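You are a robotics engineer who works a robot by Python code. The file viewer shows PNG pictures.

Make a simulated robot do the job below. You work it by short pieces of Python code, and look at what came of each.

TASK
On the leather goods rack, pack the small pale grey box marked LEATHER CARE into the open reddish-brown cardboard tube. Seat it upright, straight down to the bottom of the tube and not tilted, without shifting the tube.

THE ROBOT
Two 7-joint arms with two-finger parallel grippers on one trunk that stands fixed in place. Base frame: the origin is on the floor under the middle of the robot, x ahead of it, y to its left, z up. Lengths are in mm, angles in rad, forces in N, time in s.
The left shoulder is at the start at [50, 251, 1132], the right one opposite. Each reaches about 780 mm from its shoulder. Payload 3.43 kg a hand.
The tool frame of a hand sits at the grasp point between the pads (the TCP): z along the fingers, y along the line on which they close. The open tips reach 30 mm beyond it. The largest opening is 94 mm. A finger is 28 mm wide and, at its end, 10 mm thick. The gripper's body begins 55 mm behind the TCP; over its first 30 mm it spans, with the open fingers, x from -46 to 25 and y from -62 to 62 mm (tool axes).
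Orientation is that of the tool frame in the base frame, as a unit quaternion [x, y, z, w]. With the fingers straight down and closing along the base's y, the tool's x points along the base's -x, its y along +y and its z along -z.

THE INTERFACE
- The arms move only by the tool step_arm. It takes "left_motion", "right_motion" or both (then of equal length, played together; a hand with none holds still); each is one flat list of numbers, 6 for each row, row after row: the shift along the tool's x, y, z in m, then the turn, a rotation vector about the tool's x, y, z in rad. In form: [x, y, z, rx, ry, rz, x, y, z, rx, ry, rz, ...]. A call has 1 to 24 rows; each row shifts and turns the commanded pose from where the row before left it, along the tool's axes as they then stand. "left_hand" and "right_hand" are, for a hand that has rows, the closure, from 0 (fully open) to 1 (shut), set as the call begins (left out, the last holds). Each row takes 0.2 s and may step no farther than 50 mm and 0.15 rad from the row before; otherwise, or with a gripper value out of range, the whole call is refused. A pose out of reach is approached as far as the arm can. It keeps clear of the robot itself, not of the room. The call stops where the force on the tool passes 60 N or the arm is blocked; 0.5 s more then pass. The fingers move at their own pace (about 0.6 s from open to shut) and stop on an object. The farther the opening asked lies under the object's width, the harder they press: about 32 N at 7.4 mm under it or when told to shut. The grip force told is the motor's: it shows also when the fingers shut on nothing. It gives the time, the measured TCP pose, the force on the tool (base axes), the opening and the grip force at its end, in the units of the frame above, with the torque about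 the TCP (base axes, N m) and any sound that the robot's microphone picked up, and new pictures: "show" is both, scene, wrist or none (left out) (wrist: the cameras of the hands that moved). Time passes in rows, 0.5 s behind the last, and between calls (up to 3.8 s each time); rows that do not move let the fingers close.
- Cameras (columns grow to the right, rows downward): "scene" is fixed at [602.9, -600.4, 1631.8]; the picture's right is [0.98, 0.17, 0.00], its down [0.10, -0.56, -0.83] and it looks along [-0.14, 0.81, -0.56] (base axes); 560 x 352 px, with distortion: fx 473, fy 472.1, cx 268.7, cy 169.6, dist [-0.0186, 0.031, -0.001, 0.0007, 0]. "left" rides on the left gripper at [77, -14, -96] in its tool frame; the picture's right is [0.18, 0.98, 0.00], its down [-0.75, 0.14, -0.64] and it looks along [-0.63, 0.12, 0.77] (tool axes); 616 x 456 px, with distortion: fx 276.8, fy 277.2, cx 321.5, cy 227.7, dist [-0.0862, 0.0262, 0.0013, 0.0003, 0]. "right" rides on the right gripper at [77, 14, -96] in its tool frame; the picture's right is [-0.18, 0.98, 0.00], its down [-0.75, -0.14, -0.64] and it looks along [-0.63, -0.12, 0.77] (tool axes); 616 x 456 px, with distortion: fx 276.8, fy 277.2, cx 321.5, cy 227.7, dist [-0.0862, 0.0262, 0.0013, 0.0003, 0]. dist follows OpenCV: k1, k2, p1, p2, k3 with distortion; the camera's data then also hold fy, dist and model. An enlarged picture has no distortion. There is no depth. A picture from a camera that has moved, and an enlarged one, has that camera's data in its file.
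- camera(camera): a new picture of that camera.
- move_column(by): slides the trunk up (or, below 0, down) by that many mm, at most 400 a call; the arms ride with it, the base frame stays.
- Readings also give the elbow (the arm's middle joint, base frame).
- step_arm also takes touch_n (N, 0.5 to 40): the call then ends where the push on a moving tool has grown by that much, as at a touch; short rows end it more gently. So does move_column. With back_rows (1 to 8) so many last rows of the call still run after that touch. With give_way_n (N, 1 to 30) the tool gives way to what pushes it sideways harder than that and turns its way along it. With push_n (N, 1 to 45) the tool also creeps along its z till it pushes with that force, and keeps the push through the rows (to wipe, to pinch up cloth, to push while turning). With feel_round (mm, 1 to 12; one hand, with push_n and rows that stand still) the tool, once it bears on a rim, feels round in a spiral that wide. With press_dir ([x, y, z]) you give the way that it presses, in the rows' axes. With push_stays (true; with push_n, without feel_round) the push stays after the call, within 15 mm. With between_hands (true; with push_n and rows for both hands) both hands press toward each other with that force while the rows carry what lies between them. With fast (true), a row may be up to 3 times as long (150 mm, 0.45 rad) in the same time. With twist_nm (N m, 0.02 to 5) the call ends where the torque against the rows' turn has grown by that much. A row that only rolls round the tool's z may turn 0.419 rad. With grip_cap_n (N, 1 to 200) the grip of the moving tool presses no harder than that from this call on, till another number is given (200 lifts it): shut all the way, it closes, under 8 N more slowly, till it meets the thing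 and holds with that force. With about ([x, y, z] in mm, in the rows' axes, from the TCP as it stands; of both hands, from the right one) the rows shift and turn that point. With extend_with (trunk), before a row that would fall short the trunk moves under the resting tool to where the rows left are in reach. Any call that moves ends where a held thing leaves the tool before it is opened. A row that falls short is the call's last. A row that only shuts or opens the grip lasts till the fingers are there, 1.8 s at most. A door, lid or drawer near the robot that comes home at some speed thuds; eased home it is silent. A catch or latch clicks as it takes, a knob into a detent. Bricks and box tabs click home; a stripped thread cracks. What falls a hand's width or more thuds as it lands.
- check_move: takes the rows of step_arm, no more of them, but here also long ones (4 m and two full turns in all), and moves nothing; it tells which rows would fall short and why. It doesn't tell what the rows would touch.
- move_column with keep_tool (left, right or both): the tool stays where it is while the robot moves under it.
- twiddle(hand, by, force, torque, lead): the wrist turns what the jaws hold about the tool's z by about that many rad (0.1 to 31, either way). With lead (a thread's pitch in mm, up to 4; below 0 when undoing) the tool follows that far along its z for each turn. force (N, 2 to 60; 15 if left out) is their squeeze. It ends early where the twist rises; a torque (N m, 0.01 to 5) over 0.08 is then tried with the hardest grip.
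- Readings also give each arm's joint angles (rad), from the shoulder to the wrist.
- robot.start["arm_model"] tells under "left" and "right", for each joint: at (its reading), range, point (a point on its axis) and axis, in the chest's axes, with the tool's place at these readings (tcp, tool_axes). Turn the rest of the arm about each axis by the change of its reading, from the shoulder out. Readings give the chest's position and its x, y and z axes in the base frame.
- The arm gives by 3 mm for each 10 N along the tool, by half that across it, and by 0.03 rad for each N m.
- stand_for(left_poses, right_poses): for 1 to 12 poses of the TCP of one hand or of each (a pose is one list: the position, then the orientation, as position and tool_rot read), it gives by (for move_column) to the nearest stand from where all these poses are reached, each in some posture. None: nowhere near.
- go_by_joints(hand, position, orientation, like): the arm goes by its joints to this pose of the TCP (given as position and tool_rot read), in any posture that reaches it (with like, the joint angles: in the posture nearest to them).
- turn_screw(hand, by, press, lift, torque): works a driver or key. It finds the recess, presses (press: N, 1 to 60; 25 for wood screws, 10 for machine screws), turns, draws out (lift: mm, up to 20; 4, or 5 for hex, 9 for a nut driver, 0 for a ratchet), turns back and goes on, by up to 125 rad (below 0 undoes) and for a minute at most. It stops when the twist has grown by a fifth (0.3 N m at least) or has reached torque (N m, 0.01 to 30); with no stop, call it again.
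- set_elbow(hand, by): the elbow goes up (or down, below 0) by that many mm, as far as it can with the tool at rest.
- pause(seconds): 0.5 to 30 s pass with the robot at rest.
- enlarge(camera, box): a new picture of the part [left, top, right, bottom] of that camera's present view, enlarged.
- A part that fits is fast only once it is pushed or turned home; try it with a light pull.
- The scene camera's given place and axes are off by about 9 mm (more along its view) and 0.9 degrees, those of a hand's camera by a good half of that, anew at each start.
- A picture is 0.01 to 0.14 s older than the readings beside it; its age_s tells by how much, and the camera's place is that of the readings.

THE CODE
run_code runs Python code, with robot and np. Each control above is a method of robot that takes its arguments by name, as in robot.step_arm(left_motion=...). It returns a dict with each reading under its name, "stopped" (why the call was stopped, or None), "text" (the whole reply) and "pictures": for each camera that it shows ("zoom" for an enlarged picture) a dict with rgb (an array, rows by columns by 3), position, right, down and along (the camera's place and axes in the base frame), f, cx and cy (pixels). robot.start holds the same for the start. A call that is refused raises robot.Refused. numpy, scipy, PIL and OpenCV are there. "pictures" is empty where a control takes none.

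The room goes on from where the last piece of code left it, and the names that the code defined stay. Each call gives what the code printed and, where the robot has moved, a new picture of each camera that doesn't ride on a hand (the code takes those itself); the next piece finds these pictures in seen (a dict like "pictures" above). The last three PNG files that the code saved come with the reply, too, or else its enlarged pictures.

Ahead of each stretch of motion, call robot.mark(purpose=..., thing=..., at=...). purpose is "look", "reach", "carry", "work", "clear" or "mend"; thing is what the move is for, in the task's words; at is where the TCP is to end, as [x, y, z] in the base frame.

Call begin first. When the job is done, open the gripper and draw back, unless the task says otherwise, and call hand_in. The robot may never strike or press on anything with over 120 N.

Request:
begin()

```text
The code runs in /workdir/runs/start0.
clock: 0.0
left_position: [325.9, 102.7, 1348.5]
left_tool_rot: [0.0, 1.0, 0.0, -0.001]
left_ft_force: [-0.1, -0.1, -0.4]
left_ft_torque: [-0.01, -0.01, 0.03]
left_grip_width: 94.2
left_grasp_force: 0.1
left_joint angles: [2.745, 0.236, -1.932, 1.15, -0.504, 2.011, -2.194]
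left_elbow: [166.9, 303.4, 1402.4]
right_position: [302.0, -158.3, 1251.6]
right_tool_rot: [0.0, 1.0, 0.0, 0.0]
right_ft_force: [-0.4, -0.5, 0.3]
right_ft_torque: [0.01, 0.02, -0.03]
right_grip_width: 94.2
right_grasp_force: 0.0
right_joint angles: [2.313, 0.607, -1.379, 1.728, 2.34, -2.011, 1.363]
right_elbow: [233.7, -404.8, 1309.4]
trunk travel left (down, up): [-348.0, 84.0]
chest position: [0.3, -0.1, 1132.7]
chest axes: [[1.0, 0.0, 0.0], [0.0, 1.0, 0.0], [0.0, 0.0, 1.0]]
at 0 s; pictures: scene
```

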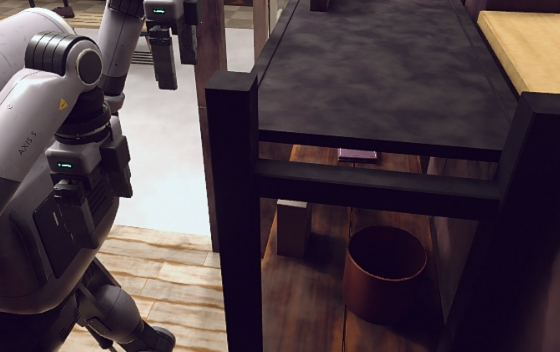

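```python
from PIL import Image
import json
print({k:v for k,v in robot.start.items() if k not in('pictures','text')})
def save(p,name,scale=1):
    im=Image.fromarray(np.asarray(p['rgb']).astype(np.uint8))
    if scale!=1: im=im.resize((int(im.width*scale),int(im.height*scale)),Image.LANCZOS)
    im.save(name)
def meta(p): return {k:v for k,v in p.items() if k!='rgb'}
P0={}
for c in ['scene','left','right']:
    r=robot.camera(camera=c); p=r['pictures'][c]; P0[c]=p; print(c,meta(p)); save(p,c+'.png',2)
```

```text
{'stopped': None, 'clock': 0.0, 'left_position': [325.9, 102.7, 1348.5], 'left_tool_rot': [0.0, 1.0, 0.0, -0.001], 'left_ft_force': [-0.1, -0.1, -0.4], 'left_ft_torque': [-0.01, -0.01, 0.03], 'left_grip_width': 94.2, 'left_grasp_force': 0.1, 'left_joint angles': [2.745, 0.236, -1.932, 1.15, -0.504, 2.011, -2.194], 'left_elbow': [166.9, 303.4, 1402.4], 'right_position': [302.0, -158.3, 1251.6], 'right_tool_rot': [0.0, 1.0, 0.0, 0.0], 'right_ft_force': [-0.4, -0.5, 0.3], 'right_ft_torque': [0.01, 0.02, -0.03], 'right_grip_width': 94.2, 'right_grasp_force': 0.0, 'right_joint angles': [2.313, 0.607, -1.379, 1.728, 2.34, -2.011, 1.363], 'right_elbow': [233.7, -404.8, 1309.4], 'trunk travel left (down, up)': [-348.0, 84.0], 'chest position': [0.3, -0.1, 1132.7], 'chest axes': [[1.0, 0.0, 0.0], [0.0, 1.0, 0.0], [0.0, 0.0, 1.0]], 'arm_model': {'left': {'at': [2.7454, 0.23649, -1.93225, 1.15052, -0.50457, 2.00992, -2.1937], 'range': [[-1.15192, 2.96706], [-0.40143, 2.56563], [-2.56563, 2.56563], [0.03491, 2.51327], [-2.86234, 2.86234], [-2.00713, 2.00713], [-3.00197, 3.00197]], 'point': [[50.0, 186.7, 0.0], [50.0, 251.1, 0.0], [83.5, 272.1, 80.1], [169.9, 302.7, 268.2], [222.1, 246.7, 323.3], [325.5, 102.8, 406.7], [325.5, 102.8, 351.7]], 'axis': [[0.0, -1.0, 0.0], [-0.9225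, 0.0, 0.3859], [-0.3752, -0.2343, -0.8969], [0.8309, 0.3439, -0.4374], [-0.5282, 0.7346, -0.4258], [0.8119, 0.5838, 0.0], [-0.0004, 0.0006, 1.0]], 'slides': [False, False, False, False, False, False, False], 'tcp': [325.6, 102.7, 216.7], 'tool_axes': [[-1.0, -0.0005, -0.0004], [-0.0005, 1.0, -0.0006], [0.0004, -0.0006, -1.0]]}, 'right': {'at': [2.31256, 0.6072, -1.37898, 1.7284, 2.34014, -2.0101, 1.3638], 'range': [[-1.15192, 2.96706], [-0.40143, 2.56563], [-2.56563, 2.56563], [0.03491, 2.51327], [-2.86234, 2.86234], [-2.00713, 2.00713], [-3.00197, 3.00197]], 'point': [[50.0, -186.7, 0.0], [50.0, -251.1, 0.0], [104.1, -302.1, 49.5], [235.9, -404.8, 175.5], [265.8, -332.0, 227.3], [302.2, -158.5, 310.6], [302.2, -158.5, 255.6]], 'axis': [[0.0, -1.0, 0.0], [0.6756, 0.0, -0.7373], [0.6055, -0.5706, 0.5548], [-0.7434, -0.1565, 0.6503], [0.1857, 0.8857, 0.4255], [0.9787, -0.2051, -0.0002], [-0.0002, 0.0003, -1.0]], 'slides': [False, False, False, False, False, False, False], 'tcp': [302.2, -158.4, 120.6], 'tool_axes': [[-1.0, -0.0004, 0.0002], [-0.0004, 1.0, 0.0003], [-0.0002, 0.0003, -1.0]]}}}
scene {'position': array([ 602.9, -600.4, 1631.8]), 'right': array([0.9848, 0.1739, 0.    ]), 'down': array([ 0.0981, -0.5556, -0.8256]), 'along': array([-0.1436,  0.813 , -0.5642]), 'f': 473.0, 'cx': 268.7, 'cy': 169.6, 'fy': 472.1, 'dist': array([-0.0186,  0.031 , -0.001 ,  0.0007,  0.    ]), 'model': 'radial', 'age_s': 0.024}
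left {'position': array([ 249.8,   90. , 1445. ]), 'right': array([-0.1841,  0.9829, -0.0014]), 'down': array([0.7523, 0.1417, 0.6433]), 'along': array([ 0.6325,  0.1173, -0.7656]), 'f': 276.8, 'cx': 321.5, 'cy': 227.7, 'fy': 277.2, 'dist': array([-0.0862,  0.0262,  0.0013,  0.0003,  0.    ]), 'model': 'radial', 'age_s': 0.033}
right {'position': array([ 226.2, -142.3, 1347.8]), 'right': array([1.841e-01, 9.829e-01, 1.000e-04]), 'down': array([ 0.7542, -0.1413,  0.6413]), 'along': array([ 0.6304, -0.118 , -0.7672]), 'f': 276.8, 'cx': 321.5, 'cy': 227.7, 'fy': 277.2, 'dist': array([-0.0862,  0.0262,  0.0013,  0.0003,  0.    ]), 'model': 'radial', 'age_s': 0.04}
at 0 s; pictures: scene.png, left.png, right.png
```

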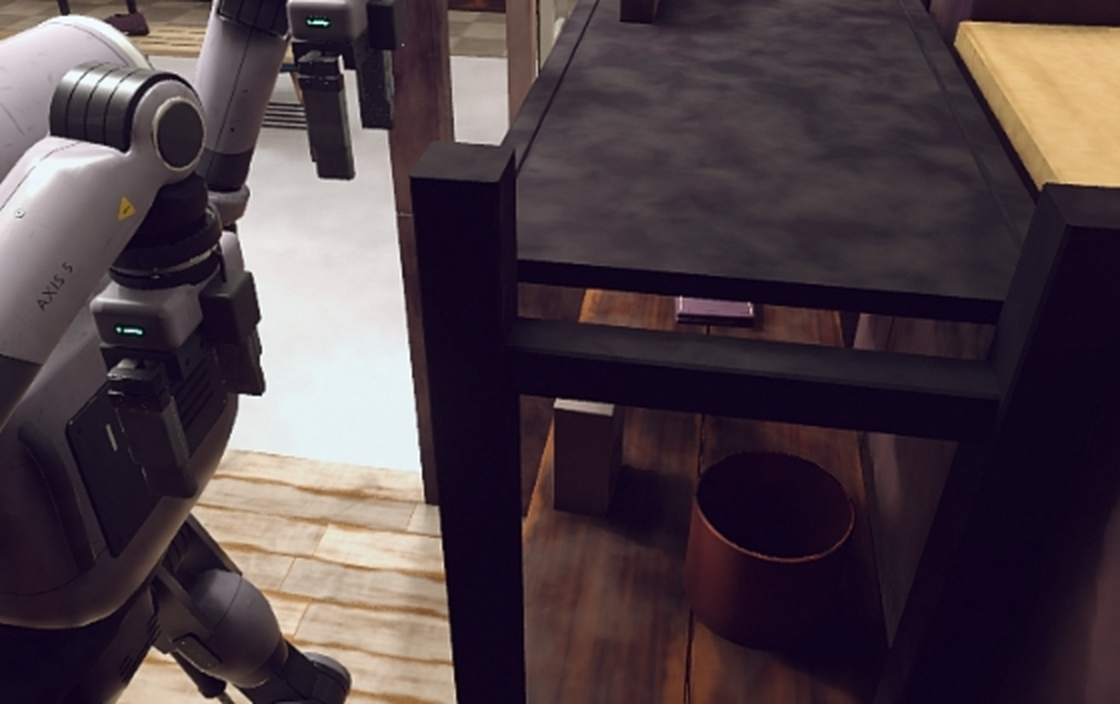

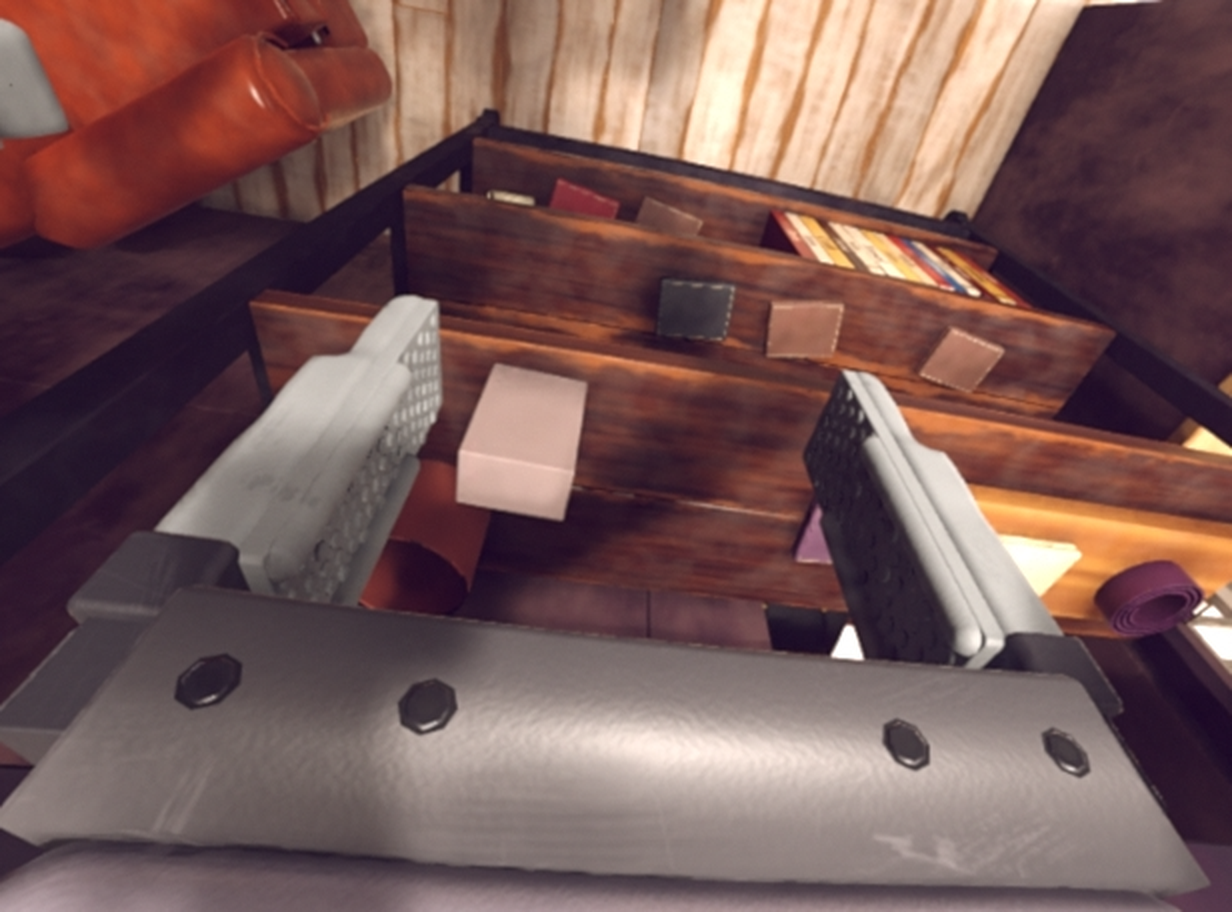

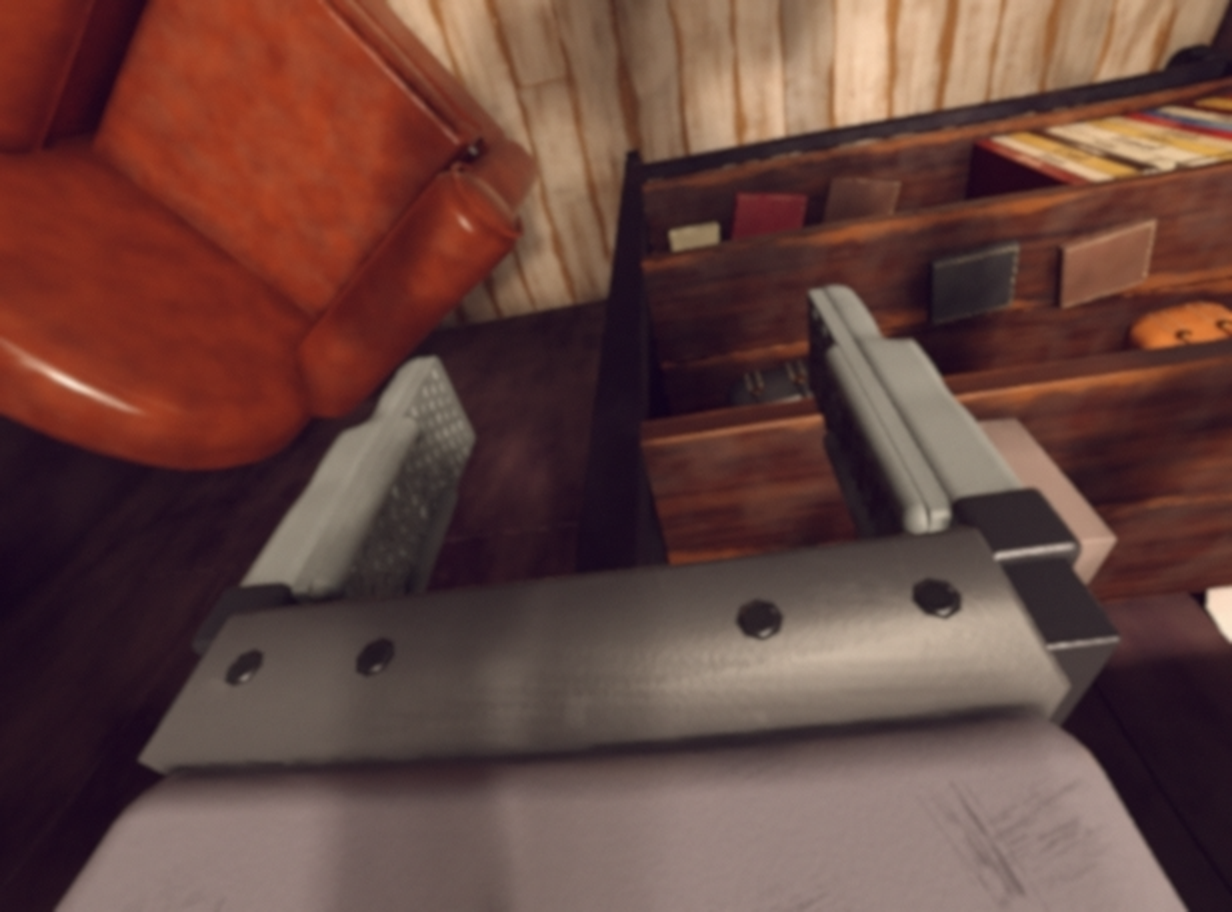

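```python
def gam(p,g=0.55):
    q=dict(p); q['rgb']=(255*(np.asarray(p['rgb'])/255.)**g).astype(np.uint8); return q
Z={}
def zoom(cam,box,name,g=1.0):
    r=robot.enlarge(camera=cam,box=box); p=r['pictures']['zoom']; Z[name]=p; print(name,np.asarray(p['rgb']).shape,meta(p)); save(gam(p,g),name+'.png'); return p
zoom('scene',[260,180,450,340],'s1',0.55)
zoom('left',[160,165,320,320],'l1',0.8)
zoom('scene',[190,0,560,240],'s2',0.55)
```

```text
s1 (350, 560, 3) {'position': array([ 602.9, -600.4, 1631.8]), 'right': array([0.9848, 0.1739, 0.    ]), 'down': array([ 0.0981, -0.5556, -0.8256]), 'along': array([-0.1436,  0.813 , -0.5642]), 'f': 1028.1, 'cx': 91.9, 'cy': -22.7, 'age_s': 0.024}
l1 (456, 616, 3) {'position': array([ 249.8,   90. , 1445. ]), 'right': array([-0.1841,  0.9829, -0.0014]), 'down': array([0.7523, 0.1417, 0.6433]), 'along': array([ 0.6325,  0.1173, -0.7656]), 'f': 787.2, 'cx': 548.2, 'cy': 184.5, 'age_s': 0.033}
s2 (350, 560, 3) {'position': array([ 602.9, -600.4, 1631.8]), 'right': array([0.9848, 0.1739, 0.    ]), 'down': array([ 0.0981, -0.5556, -0.8256]), 'along': array([-0.1436,  0.813 , -0.5642]), 'f': 687.0, 'cx': 131.8, 'cy': 247.0, 'age_s': 0.024}
at 0 s; pictures: s1.png, l1.png, s2.png
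```

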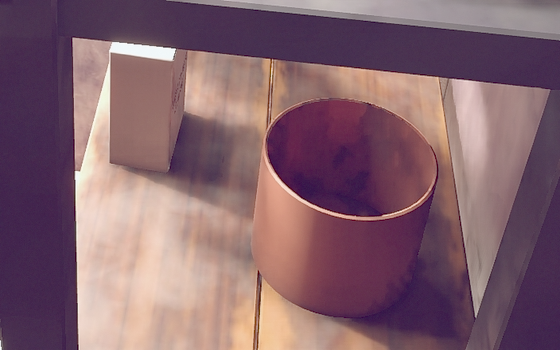

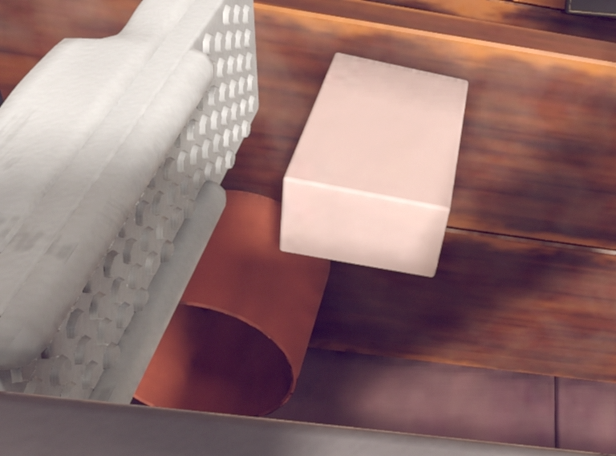

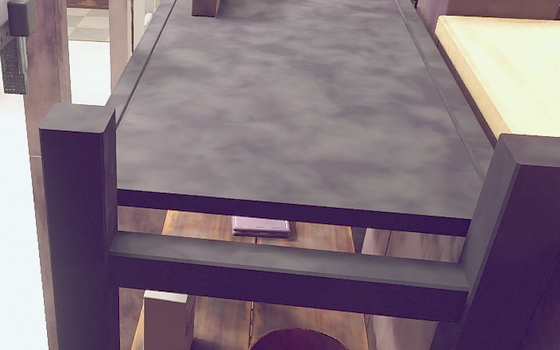

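```python
zoom('scene',[255,192,349,266],'s3',0.55)
zoom('scene',[320,215,460,335],'s4',0.55)
zoom('left',[210,175,313,268],'l2',1.0)
```

```text
s3 (350, 560, 3) {'position': array([ 602.9, -600.4, 1631.8]), 'right': array([0.9848, 0.1739, 0.    ]), 'down': array([ 0.0981, -0.5556, -0.8256]), 'along': array([-0.1436,  0.813 , -0.5642]), 'f': 2229.0, 'cx': 122.9, 'cy': -105.8, 'age_s': 0.024}
s4 (350, 560, 3) {'position': array([ 602.9, -600.4, 1631.8]), 'right': array([0.9848, 0.1739, 0.    ]), 'down': array([ 0.0981, -0.5556, -0.8256]), 'along': array([-0.1436,  0.813 , -0.5642]), 'f': 1370.2, 'cx': -72.2, 'cy': -132.1, 'age_s': 0.024}
l2 (456, 616, 3) {'position': array([ 249.8,   90. , 1445. ]), 'right': array([-0.1841,  0.9829, -0.0014]), 'down': array([0.7523, 0.1417, 0.6433]), 'along': array([ 0.6325,  0.1173, -0.7656]), 'f': 1335.9, 'cx': 602.3, 'cy': 258.5, 'age_s': 0.033}
at 0 s; pictures: s3.png, s4.png, l2.png
```

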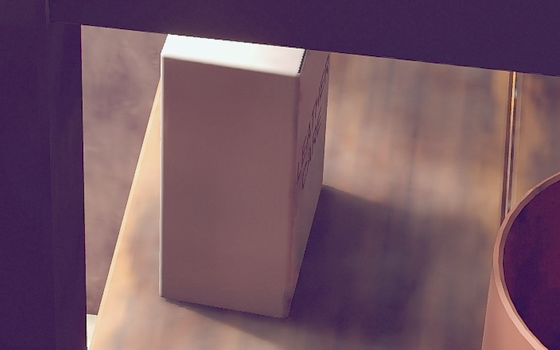

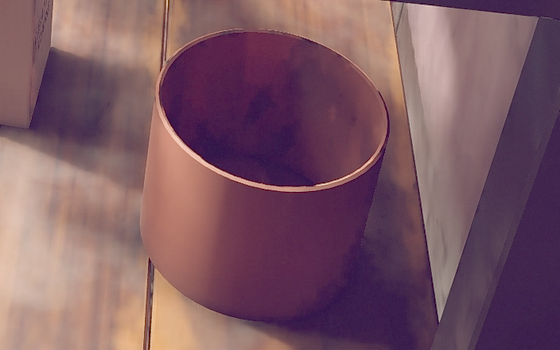

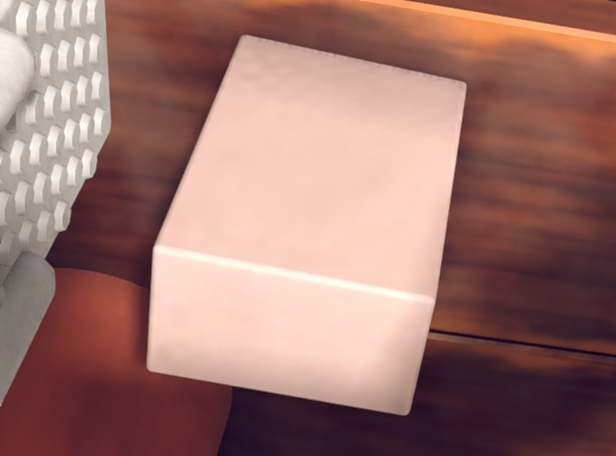

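```python
zoom('right',[460,180,616,330],'r1',0.7)
save(gam(P0['left'],0.6),'lg.png',2)
save(gam(P0['scene'],0.5),'sg.png',2.5)
```

```text
r1 (456, 616, 3) {'position': array([ 226.2, -142.3, 1347.8]), 'right': array([1.841e-01, 9.829e-01, 1.000e-04]), 'down': array([ 0.7542, -0.1413,  0.6413]), 'along': array([ 0.6304, -0.118 , -0.7672]), 'f': 784.9, 'cx': -340.6, 'cy': 146.2, 'age_s': 0.04}
at 0 s; pictures: r1.png, lg.png, sg.png
```

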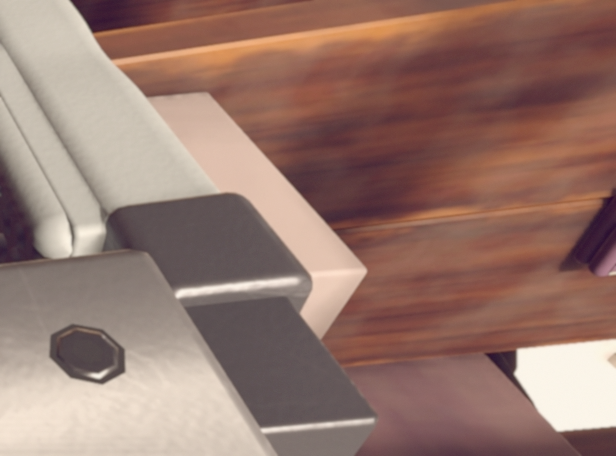

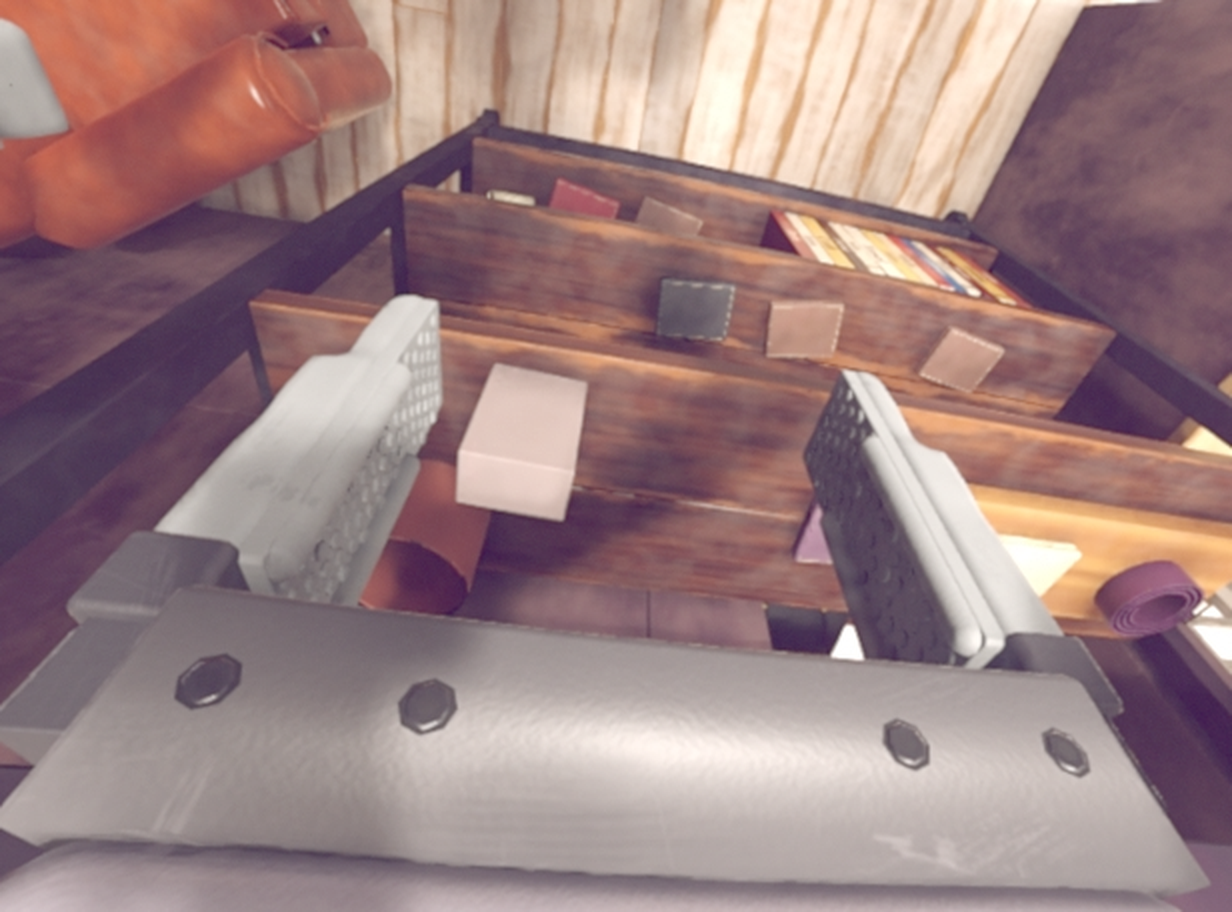

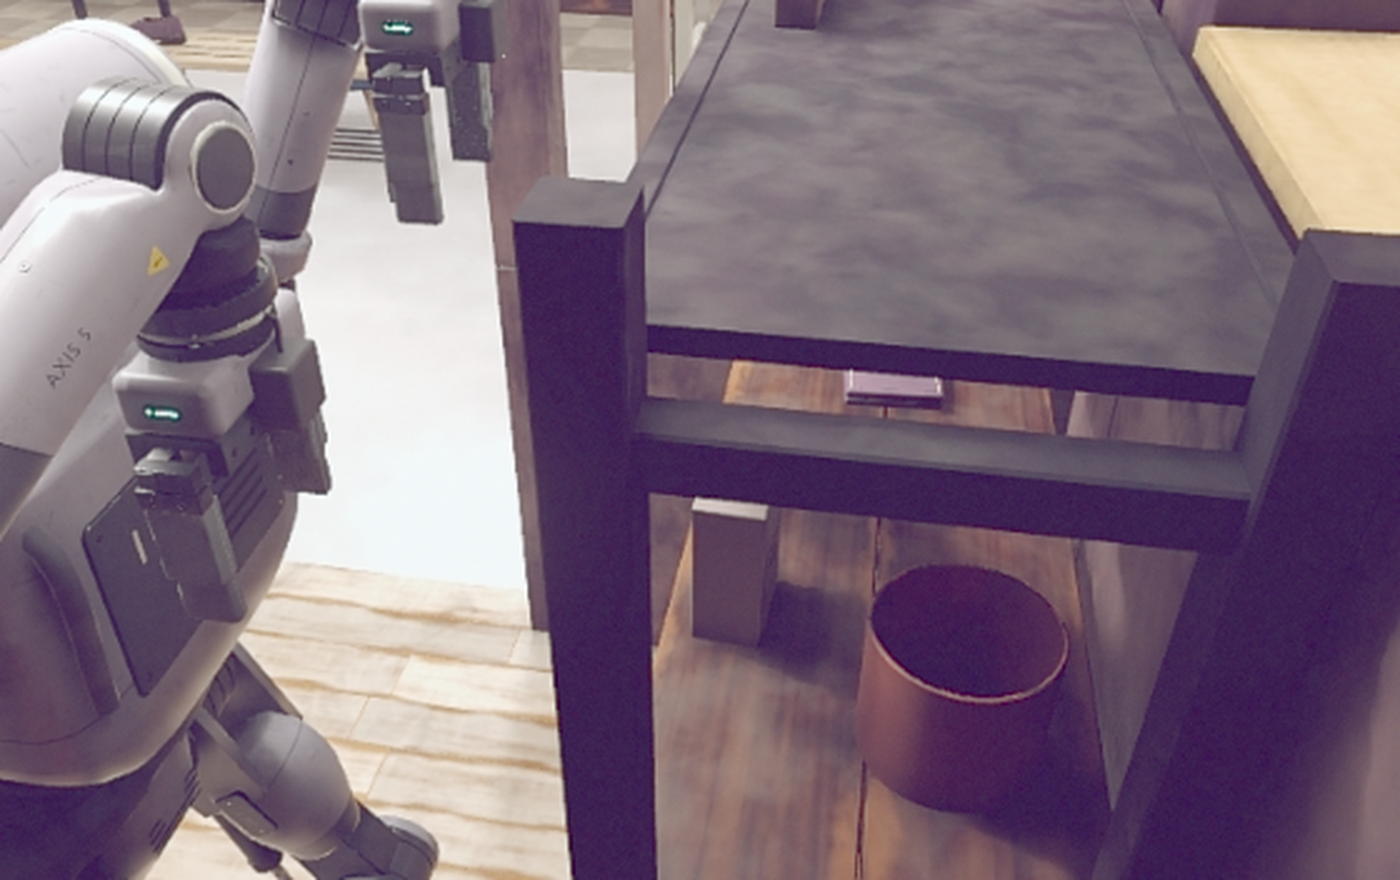

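```python
import cv2
from scipy.spatial.transform import Rotation as Rot
from scipy.optimize import least_squares
np.set_printoptions(precision=3,suppress=True)
def ray(p,uv):
    fx=p['f'];fy=p.get('fy',fx)
    if 'dist' in p and p['dist'] is not None:
        K=np.array([[fx,0,p['cx']],[0,fy,p['cy']],[0,0,1.]])
        x,y=cv2.undistortPoints(np.array([[uv]],float),K,np.array(p['dist'],float))[0,0]
    else: x=(uv[0]-p['cx'])/fx; y=(uv[1]-p['cy'])/fy
    d=x*np.array(p['right'])+y*np.array(p['down'])+np.array(p['along'])
    return np.array(p['position'],float),d/np.linalg.norm(d)
def proj(p,X):
    X=np.atleast_2d(X).astype(float)-np.array(p['position'])
    c=np.stack([X@np.array(p['right']),X@np.array(p['down']),X@np.array(p['along'])],1)
    fx=p['f'];fy=p.get('fy',fx)
    K=np.array([[fx,0,p['cx']],[0,fy,p['cy']],[0,0,1.]])
    return cv2.projectPoints(c,np.zeros(3),np.zeros(3),K,np.array(p.get('dist',np.zeros(5)),float))[0][:,0]
def tri(*obs):
    A=np.zeros((3,3));b=np.zeros(3);R=[]
    for p,uv in obs:
        o,d=ray(p,uv);M=np.eye(3)-np.outer(d,d);A+=M;b+=M@o;R.append((o,M))
    X=np.linalg.solve(A,b)
    return X,[round(float(np.linalg.norm(M@(X-o))),1) for o,M in R]
def onpl(p,uv,v,ax=2):
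    o,d=ray(p,uv);return o+d*(v-o[ax])/d[ax]
l2,s3,r1=Z['l2'],Z['s3'],Z['r1']
print('bot -x-y',tri((l2,(244,35)),(s3,(161,296))))
print('top -x-y',tri((l2,(155,246)),(s3,(162,55))))
print('top +x-y',tri((l2,(148,371)),(s3,(299,76))))
print('bot -x+y',tri((l2,(466,83)),(r1,(208,93))))
print('top -x+y',tri((l2,(435,299)),(r1,(366,270))))
print('shelf corner',tri((P0['left'],(125,151.5)),(P0['right'],(320.5,219.5))))
```

```text
bot -x-y (array([ 512.467,    7.715, 1028.43 ]), [2.6, 2.6])
top -x-y (array([ 512.047,    6.44 , 1146.739]), [3.1, 3.1])
top +x-y (array([ 561.189,    2.985, 1148.187]), [4.2, 4.2])
bot -x+y (array([ 517.787,   90.68 , 1022.389]), [5.8, 5.8])
top -x+y (array([ 518.891,   91.026, 1141.222]), [5.6, 5.6])
shelf corner (array([ 484.414, -193.151, 1026.124]), [7.9, 7.9])
at 0 s; pictures: none, as the robot has not moved
```

```python
s4=Z['s4'];l1=Z['l1'];s2=Z['s2']
for uv in [(244,35),(466,83)]: print(onpl(l2,uv,1027))
for uv in [(155,246),(435,299),(148,371),(409,415)]: print(onpl(l2,uv,1146))
for uv in [(161,296),(289,318),(323,185)]: print(onpl(s3,uv,1027))
rim_s=[(156,90),(165,62),(200,37),(245,29),(300,36),(350,61),(380,95),(389,127),(378,161),(345,183),(295,191),(240,183),(195,159),(166,124)]
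rim_l=[(186,304),(225,313),(260,333),(285,360),(294,385),(287,402)]
for z in [1110,1120,1130,1140,1150,1160]:
    Q=np.array([onpl(s4,uv,z)[:2] for uv in rim_s])
    f=least_squares(lambda c:np.linalg.norm(Q-c[:2],axis=1)-c[2],[*Q.mean(0),60])
    Ql=np.array([onpl(l1,uv,z)[:2] for uv in rim_l])
    print(z,f.x,np.abs(f.fun).max(),np.linalg.norm(Ql-f.x[:2],axis=1))
for uv in [(143,240),(165,280),(210,311),(260,321),(310,312)]: print(onpl(s4,uv,1027))
print('wall/shelf back',[onpl(s4,uv,1027) for uv in [(391,5),(437,320)]])
print('shelf front',[onpl(s3,uv,1027) for uv in [(160,78),(90,345)]])
```

```text
[ 516.071    8.575 1027.   ]
[ 521.486   89.213 1027.   ]
[ 516.212    7.362 1146.   ]
[ 521.719   89.4   1146.   ]
[ 568.781    3.775 1146.   ]
[ 573.601   86.394 1146.   ]
[ 510.373    6.773 1027.   ]
[ 559.657    3.688 1027.   ]
[ 564.739   80.205 1027.   ]
1110 [691.513 -38.762  61.672] 1.1586456696911611 [37.538 20.549 16.846 39.126 62.869 79.146]
1120 [689.815 -49.525  60.49 ] 1.1364408851016279 [37.464 32.442 34.053 46.755 63.235 74.392]
1130 [688.117 -60.289  59.309] 1.1142361001350451 [45.909 48.529 51.893 59.244 68.895 74.494]
1140 [686.419 -71.052  58.127] 1.0920313161267003 [59.341 65.803 69.883 74.179 78.716 79.436]
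1150 [684.72  -81.816  56.945] 1.0698265318200413 [75.131 83.53  87.931 90.355 91.366 88.408]
1160 [683.022 -92.579  55.763] 1.0476217474282237 [ 92.075 101.473 106.008 107.211 105.835 100.336]
[ 631.829  -71.526 1027.   ]
[ 644.872  -97.208 1027.   ]
[ 669.078 -113.507 1027.   ]
[ 695.079 -115.356 1027.   ]
[ 721.341 -104.927 1027.   ]
wall/shelf back [array([ 789.097,  162.786, 1027.   ]), array([ 787.059,  -98.474, 1027.   ])]
shelf front [array([ 488.957,  136.214, 1027.   ]), array([ 488.507,  -22.983, 1027.   ])]
at 0 s; pictures: none, as the robot has not moved
```

```python
zoom('right',[250,60,400,300],'r2',0.45)
zoom('left',[0,40,270,300],'l3',0.45)
for z in [1300,1350,1380,1400,1420,1440,1460]:
    print(z,'post top',[onpl(s2,uv,z)[:2] for uv in [(39,127),(104,133),(115,106),(56,102)]],'back post',[onpl(s2,uv,z)[:2] for uv in [(500,134),(517,164)]])
    print('   board',[onpl(s2,uv,z)[:2] for uv in [(107,103),(159,0),(118,189),(472,218),(494,146),(409,0)]])
```

```text
r2 (456, 616, 3) {'position': array([ 226.2, -142.3, 1347.8]), 'right': array([0.184, 0.983, 0.   ]), 'down': array([ 0.754, -0.141,  0.641]), 'along': array([ 0.63 , -0.118, -0.767]), 'f': 510.5, 'cx': 301.2, 'cy': 320.9, 'age_s': 0.04}
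l3 (456, 616, 3) {'position': array([ 249.8,   90. , 1445. ]), 'right': array([-0.184,  0.983, -0.001]), 'down': array([0.752, 0.142, 0.643]), 'along': array([ 0.632,  0.117, -0.766]), 'f': 451.9, 'cx': 567.4, 'cy': 329.7, 'age_s': 0.033}
1300 post top [array([370.823,  99.997]), array([447.773,  97.185]), array([445.036, 175.218]), array([370.64 , 174.824])] back post [array([887.973, 172.238]), array([886.314,  98.005])]
   board [array([433.489, 182.707]), array([429.312, 664.959]), array([487.716, -25.762]), array([815.97 , -22.128]), array([873.529, 138.667]), array([874.043, 743.492])]
1350 post top [array([405.795,  -5.548]), array([471.15 ,  -7.936]), array([468.825,  58.338]), array([405.64 ,  58.003])] back post [array([845.014,  55.807]), array([843.605,  -7.24 ])]
   board [array([459.018,  64.698]), array([455.47 , 474.278]), array([ 505.074, -112.356]), array([ 783.861, -109.269]), array([832.747,  27.294]), array([833.183, 540.976])]
1380 post top [array([426.779, -68.875]), array([485.176, -71.009]), array([483.098, -11.791]), array([426.64, -12.09])] back post [array([819.239, -14.052]), array([817.98 , -70.387])]
   board [array([474.336,  -6.107]), array([471.165, 359.87 ]), array([ 515.488, -164.312]), array([ 764.597, -161.554]), array([808.278, -39.529]), array([808.668, 419.467])]
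1400 post top [array([ 440.768, -111.093]), array([ 494.526, -113.057]), array([492.614, -58.543]), array([440.64 , -58.818])] back post [array([802.056, -60.625]), array([ 800.897, -112.485])]
   board [array([484.547, -53.311]), array([481.629, 283.597]), array([ 522.431, -198.95 ]), array([ 751.753, -196.411]), array([791.965, -84.078]), array([792.324, 338.461])]
1420 post top [array([ 454.757, -153.311]), array([ 503.877, -155.106]), array([ 502.129, -105.295]), array([ 454.64 , -105.546])] back post [array([ 784.872, -107.197]), array([ 783.813, -154.583])]
   board [array([ 494.759, -100.514]), array([492.092, 207.325]), array([ 529.374, -233.587]), array([ 738.91 , -231.268]), array([ 775.652, -128.627]), array([775.98 , 257.455])]
1440 post top [array([ 468.746, -195.529]), array([ 513.228, -197.155]), array([ 511.645, -152.047]), array([ 468.64 , -152.275])] back post [array([ 767.689, -153.77 ]), array([ 766.73 , -196.681])]
   board [array([ 504.971, -147.718]), array([502.556, 131.052]), array([ 536.317, -268.225]), array([ 726.067, -266.124]), array([ 759.339, -173.176]), array([759.636, 176.449])]
1460 post top [array([ 482.735, -237.747]), array([ 522.578, -239.203]), array([ 521.161, -198.799]), array([ 482.64 , -199.003])] back post [array([ 750.506, -200.342]), array([ 749.647, -238.779])]
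   board [array([ 515.182, -194.921]), array([513.019,  54.78 ]), array([ 543.26 , -302.863]), array([ 713.224, -300.981]), array([ 743.027, -217.725]), array([743.293,  95.443])]
at 0 s; pictures: r2.png, l3.png
```

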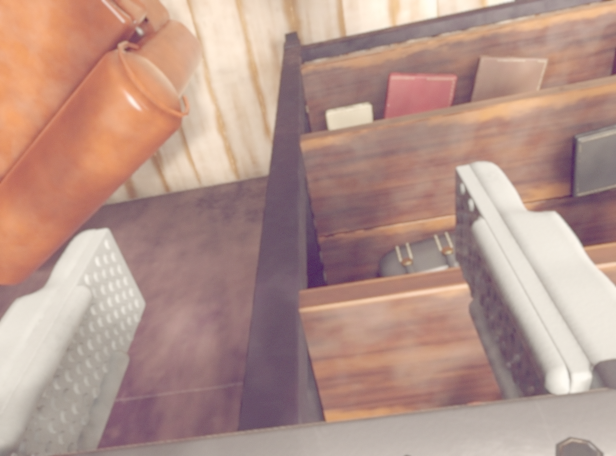

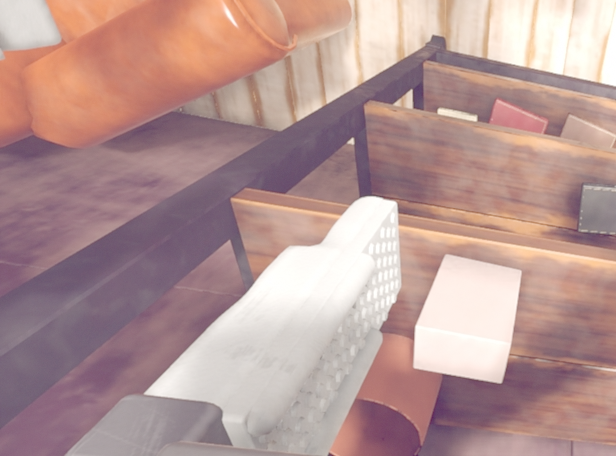

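```python
r2,l3=Z['r2'],Z['l3']
def az(p,uv):
    o,d=ray(p,uv);return o[:2],d[:2]/np.linalg.norm(d[:2])
def ix(a,b):
    t=np.linalg.solve(np.stack([a[1],-b[1]],1),b[0]-a[0]);return a[0]+t[0]*a[1]
for n,p,uvs in [('r',r2,[(239,428),(268,180),(284,60),(297,420),(300,300),(325,420)]),('l',l3,[(0,297),(200,180),(0,357),(0,428),(228,240)]),('s',s2,[(39,127),(57,349),(104,133),(110,349),(115,106),(120,349)])]:
    print(n,[round(float(np.degrees(np.arctan2(*az(p,uv)[1][::-1]))),2) for uv in uvs])
print('-x-y',ix(az(r2,(239,428)),az(l3,(0,297))),ix(az(s2,(39,127)),az(l3,(0,297))),ix(az(s2,(39,127)),az(r2,(239,428))))
print('+x+y',ix(az(s2,(115,106)),az(l3,(0,428))))
print('-x+y',ix(az(r2,(297,420)),az(l3,(0,357))))
zoom('scene',[195,55,335,215],'s5',0.45)
zoom('scene',[440,70,560,240],'s6',0.45)
```

```text
r [-19.24, -19.21, -18.29, -11.2, -10.82, -7.23]
l [-54.32, -53.82, -50.64, -46.59, -46.24]
s [108.33, 108.37, 102.54, 102.47, 101.5, 101.34]
-x-y [ 480.244 -230.961] [ 480.693 -231.586] [ 480.518 -231.057]
+x+y [ 520.659 -196.335]
-x+y [ 481.886 -192.928]
s5 (350, 560, 3) {'position': array([ 602.9, -600.4, 1631.8]), 'right': array([0.985, 0.174, 0.   ]), 'down': array([ 0.098, -0.556, -0.826]), 'along': array([-0.144,  0.813, -0.564]), 'f': 1031.9, 'cx': 288.0, 'cy': 250.5, 'age_s': 0.024}
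s6 (350, 560, 3) {'position': array([ 602.9, -600.4, 1631.8]), 'right': array([0.985, 0.174, 0.   ]), 'down': array([ 0.098, -0.556, -0.826]), 'along': array([-0.144,  0.813, -0.564]), 'f': 970.1, 'cx': -44.6, 'cy': 204.6, 'age_s': 0.024}
at 0 s; pictures: s5.png, s6.png
```

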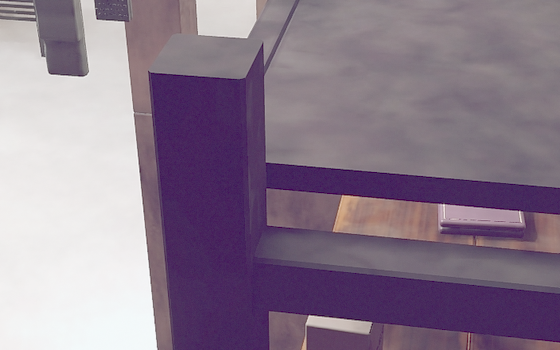

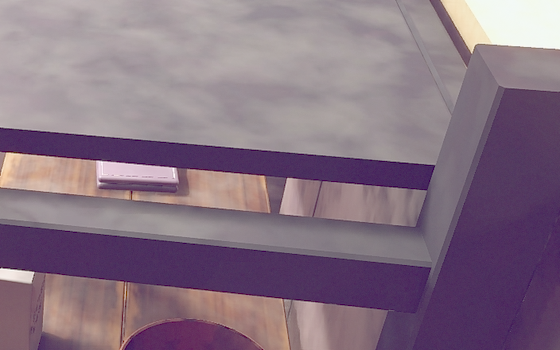

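```python
from scipy.spatial.transform import Slerp
def Rt(head,pitch):
    h,a=np.radians([head,pitch])
    z=np.array([np.cos(h)*np.cos(a),np.sin(h)*np.cos(a),-np.sin(a)]);y=np.array([-np.sin(h),np.cos(h),0]);x=np.cross(y,z)
    return Rot.from_matrix(np.stack([x,y,z],1))
def rows(p,R,poses):
    out=[];p=np.array(p,float)
    for q,S in poses:
        out+=list(R.inv().apply(np.array(q)-p)/1000)+list((R.inv()*S).as_rotvec());p=np.array(q,float);R=S
    return [float(v) for v in out]
def ease(n,k=0.6):
    t=np.arange(1,n+1)/n;return (1-k)*t+k*(3*t*t-2*t**3)
def line(p,R,q,S,n,k=0.6):
    sl=Slerp([0,1],Rot.concatenate([R,S]));p=np.array(p,float);q=np.array(q,float)
    return [(p+(q-p)*s,sl(min(s,1))) for s in ease(n,k)]
def pose(r): return np.array(r['left_position'],float),Rot.from_quat(r['left_tool_rot'])
p0,R0=pose(robot.start)
Rg=Rt(-3.6,10)
pre=np.array([435,53,1170.])
way=[(pre,Rg),([540,46,1148],Rg),([540,46,1262],Rg),([688,-58,1262],Rt(-25,10)),([688,-58,1150],Rt(-25,10)),([450,50,1220],Rt(-15,10))]
print(robot.check_move(left_motion=rows(p0,R0,way))['text'])
print(robot.check_move(left_motion=rows(p0,R0,line(p0,R0,pre,Rg,14)))['text'])
s5=Z['s5']
for y in [-193,-203,-213]: print(y,[onpl(s5,uv,y,1) for uv in [(268,163),(268,189),(268,227)]])
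```

```text
every row is in reach
every row is in reach
-193 [array([ 521.583, -193.   , 1396.8  ]), array([ 521.427, -193.   , 1382.84 ]), array([ 521.19 , -193.   , 1361.582])]
-203 [array([ 523.579, -203.   , 1402.568]), array([ 523.427, -203.   , 1388.951]), array([ 523.195, -203.   , 1368.215])]
-213 [array([ 525.575, -213.   , 1408.337]), array([ 525.427, -213.   , 1395.062]), array([ 525.201, -213.   , 1374.848])]
at 0 s; pictures: scene
```

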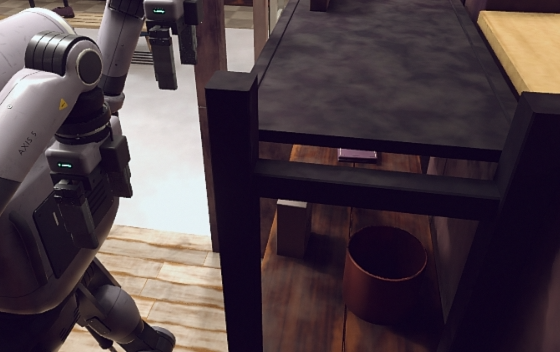

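```python
pre=np.array([440,53,1165.])
robot.mark(purpose='reach',thing='pale grey LEATHER CARE box',at=pre.tolist())
r=robot.step_arm(left_motion=rows(p0,R0,line(p0,R0,pre,Rg,16)),left_hand=0,show='both')
print(r['text'])
P1=r['pictures'];print(meta(P1['left']))
save(gam(P1['left'],0.7),'a.png',2)
```

```text
clock: 3.7
left_position: [439.5, 51.2, 1166.1]
left_tool_rot: [0.023, 0.765, -0.02, 0.643]
left_ft_force: [-0.2, 1.2, 0.6]
left_ft_torque: [-0.02, 0.03, 0.01]
left_grip_width: 94.2
left_grasp_force: 0.0
left_joint angles: [2.552, 0.197, -2.114, 2.269, -2.328, 1.367, -0.895]
left_elbow: [222.7, 292.8, 1369.2]
right_position: [301.8, -158.4, 1251.7]
right_tool_rot: [0.0, 1.0, 0.0, 0.0]
right_ft_force: [-0.6, 0.1, -0.6]
right_ft_torque: [0.02, -0.01, 0.01]
right_grip_width: 94.2
right_grasp_force: 0.0
right_joint angles: [2.313, 0.607, -1.379, 1.73, 2.34, -2.009, 1.365]
right_elbow: [233.7, -404.8, 1309.4]
left joints allow a turn about the tool's z of: [2.443, -4.712]
trunk travel left (down, up): [-348.0, 84.0]
chest position: [0.2, -0.2, 1132.9]
chest axes: [[1.0, 0.0, 0.0001], [0.0, 1.0, 0.0001], [-0.0001, -0.0001, 1.0]]
{'position': array([ 331. ,   44.5, 1108. ]), 'right': array([ 0.026,  0.983, -0.182]), 'down': array([-0.493,  0.171,  0.853]), 'along': array([0.87 , 0.068, 0.489]), 'f': 276.8, 'cx': 321.5, 'cy': 227.7, 'fy': 277.2, 'dist': array([-0.086,  0.026,  0.001,  0.   ,  0.   ]), 'model': 'radial', 'age_s': 0.024}
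at 4 s; pictures: scene, a.png
```

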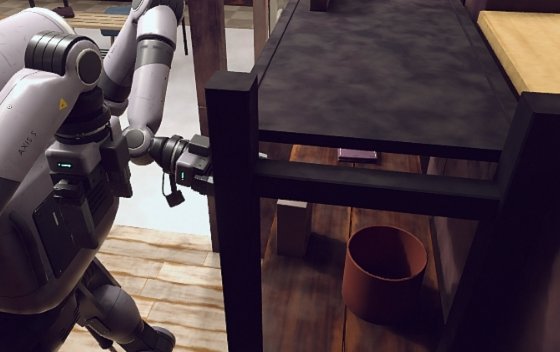

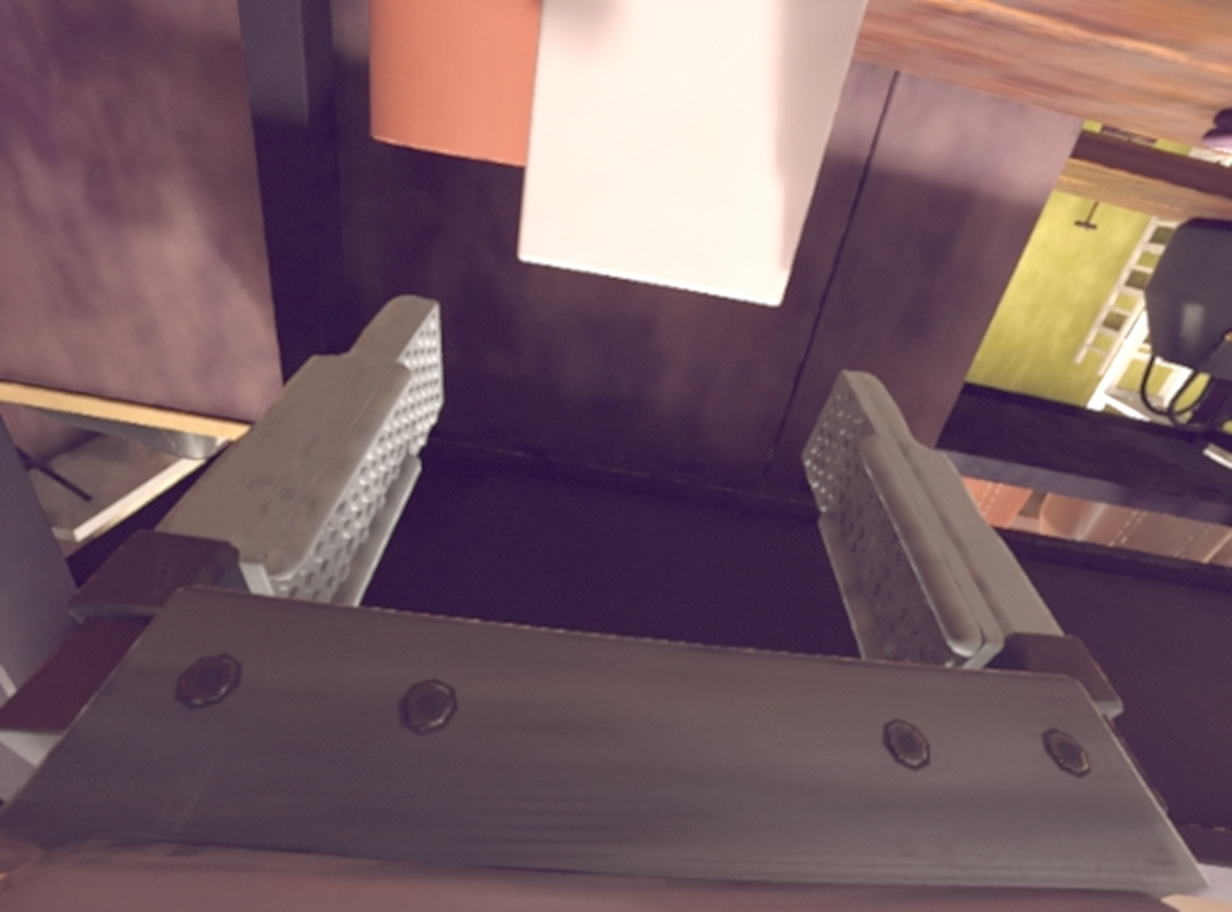

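```python
r_pre=r
m1=zoom('left',[245,60,435,175],'m1',1.0)
m2=zoom('left',[170,10,290,100],'m2',0.8)
m3=zoom('scene',[120,110,290,230],'m3',0.55)
```

```text
m1 (456, 616, 3) {'position': array([ 331. ,   44.5, 1108. ]), 'right': array([ 0.026,  0.983, -0.182]), 'down': array([-0.493,  0.171,  0.853]), 'along': array([0.87 , 0.068, 0.489]), 'f': 861.4, 'cx': 247.2, 'cy': 582.5, 'age_s': 0.024}
m2 (456, 616, 3) {'position': array([ 331. ,   44.5, 1108. ]), 'right': array([ 0.026,  0.983, -0.182]), 'down': array([-0.493,  0.171,  0.853]), 'along': array([0.87 , 0.068, 0.489]), 'f': 1230.8, 'cx': 739.3, 'cy': 1034.6, 'age_s': 0.024}
m3 (350, 560, 3) {'position': array([ 602.9, -600.4, 1631.8]), 'right': array([0.985, 0.174, 0.   ]), 'down': array([ 0.098, -0.556, -0.826]), 'along': array([-0.144,  0.813, -0.564]), 'f': 1374.0, 'cx': 465.6, 'cy': 173.5, 'age_s': 0.015}
at 4 s; pictures: m1.png, m2.png, m3.png
```

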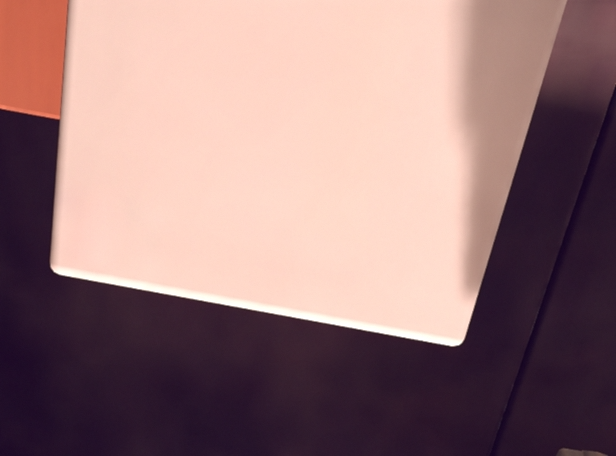

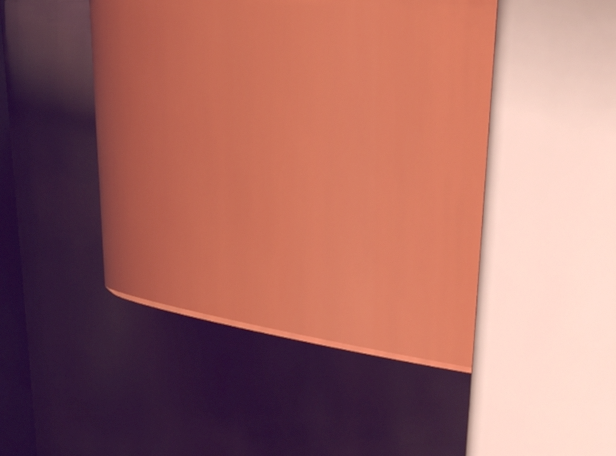

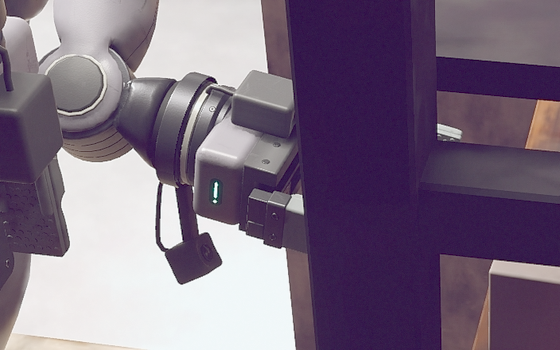

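```python
f1=zoom('left',[160,135,270,240],'f1',0.8)
f2=zoom('left',[380,170,490,275],'f2',0.8)
f3=zoom('left',[170,190,616,350],'f3',0.4)
```

```text
f1 (456, 616, 3) {'position': array([ 331. ,   44.5, 1108. ]), 'right': array([ 0.026,  0.983, -0.182]), 'down': array([-0.493,  0.171,  0.853]), 'along': array([0.87 , 0.068, 0.489]), 'f': 1159.2, 'cx': 767.3, 'cy': 403.2, 'age_s': 0.024}
f2 (456, 616, 3) {'position': array([ 331. ,   44.5, 1108. ]), 'right': array([ 0.026,  0.983, -0.182]), 'down': array([-0.493,  0.171,  0.853]), 'along': array([0.87 , 0.068, 0.489]), 'f': 1164.0, 'cx': -181.9, 'cy': 251.1, 'age_s': 0.024}
f3 (456, 616, 3) {'position': array([ 331. ,   44.5, 1108. ]), 'right': array([ 0.026,  0.983, -0.182]), 'down': array([-0.493,  0.171,  0.853]), 'along': array([0.87 , 0.068, 0.489]), 'f': 360.1, 'cx': 204.8, 'cy': 169.4, 'age_s': 0.024}
at 4 s; pictures: f1.png, f2.png, f3.png
```

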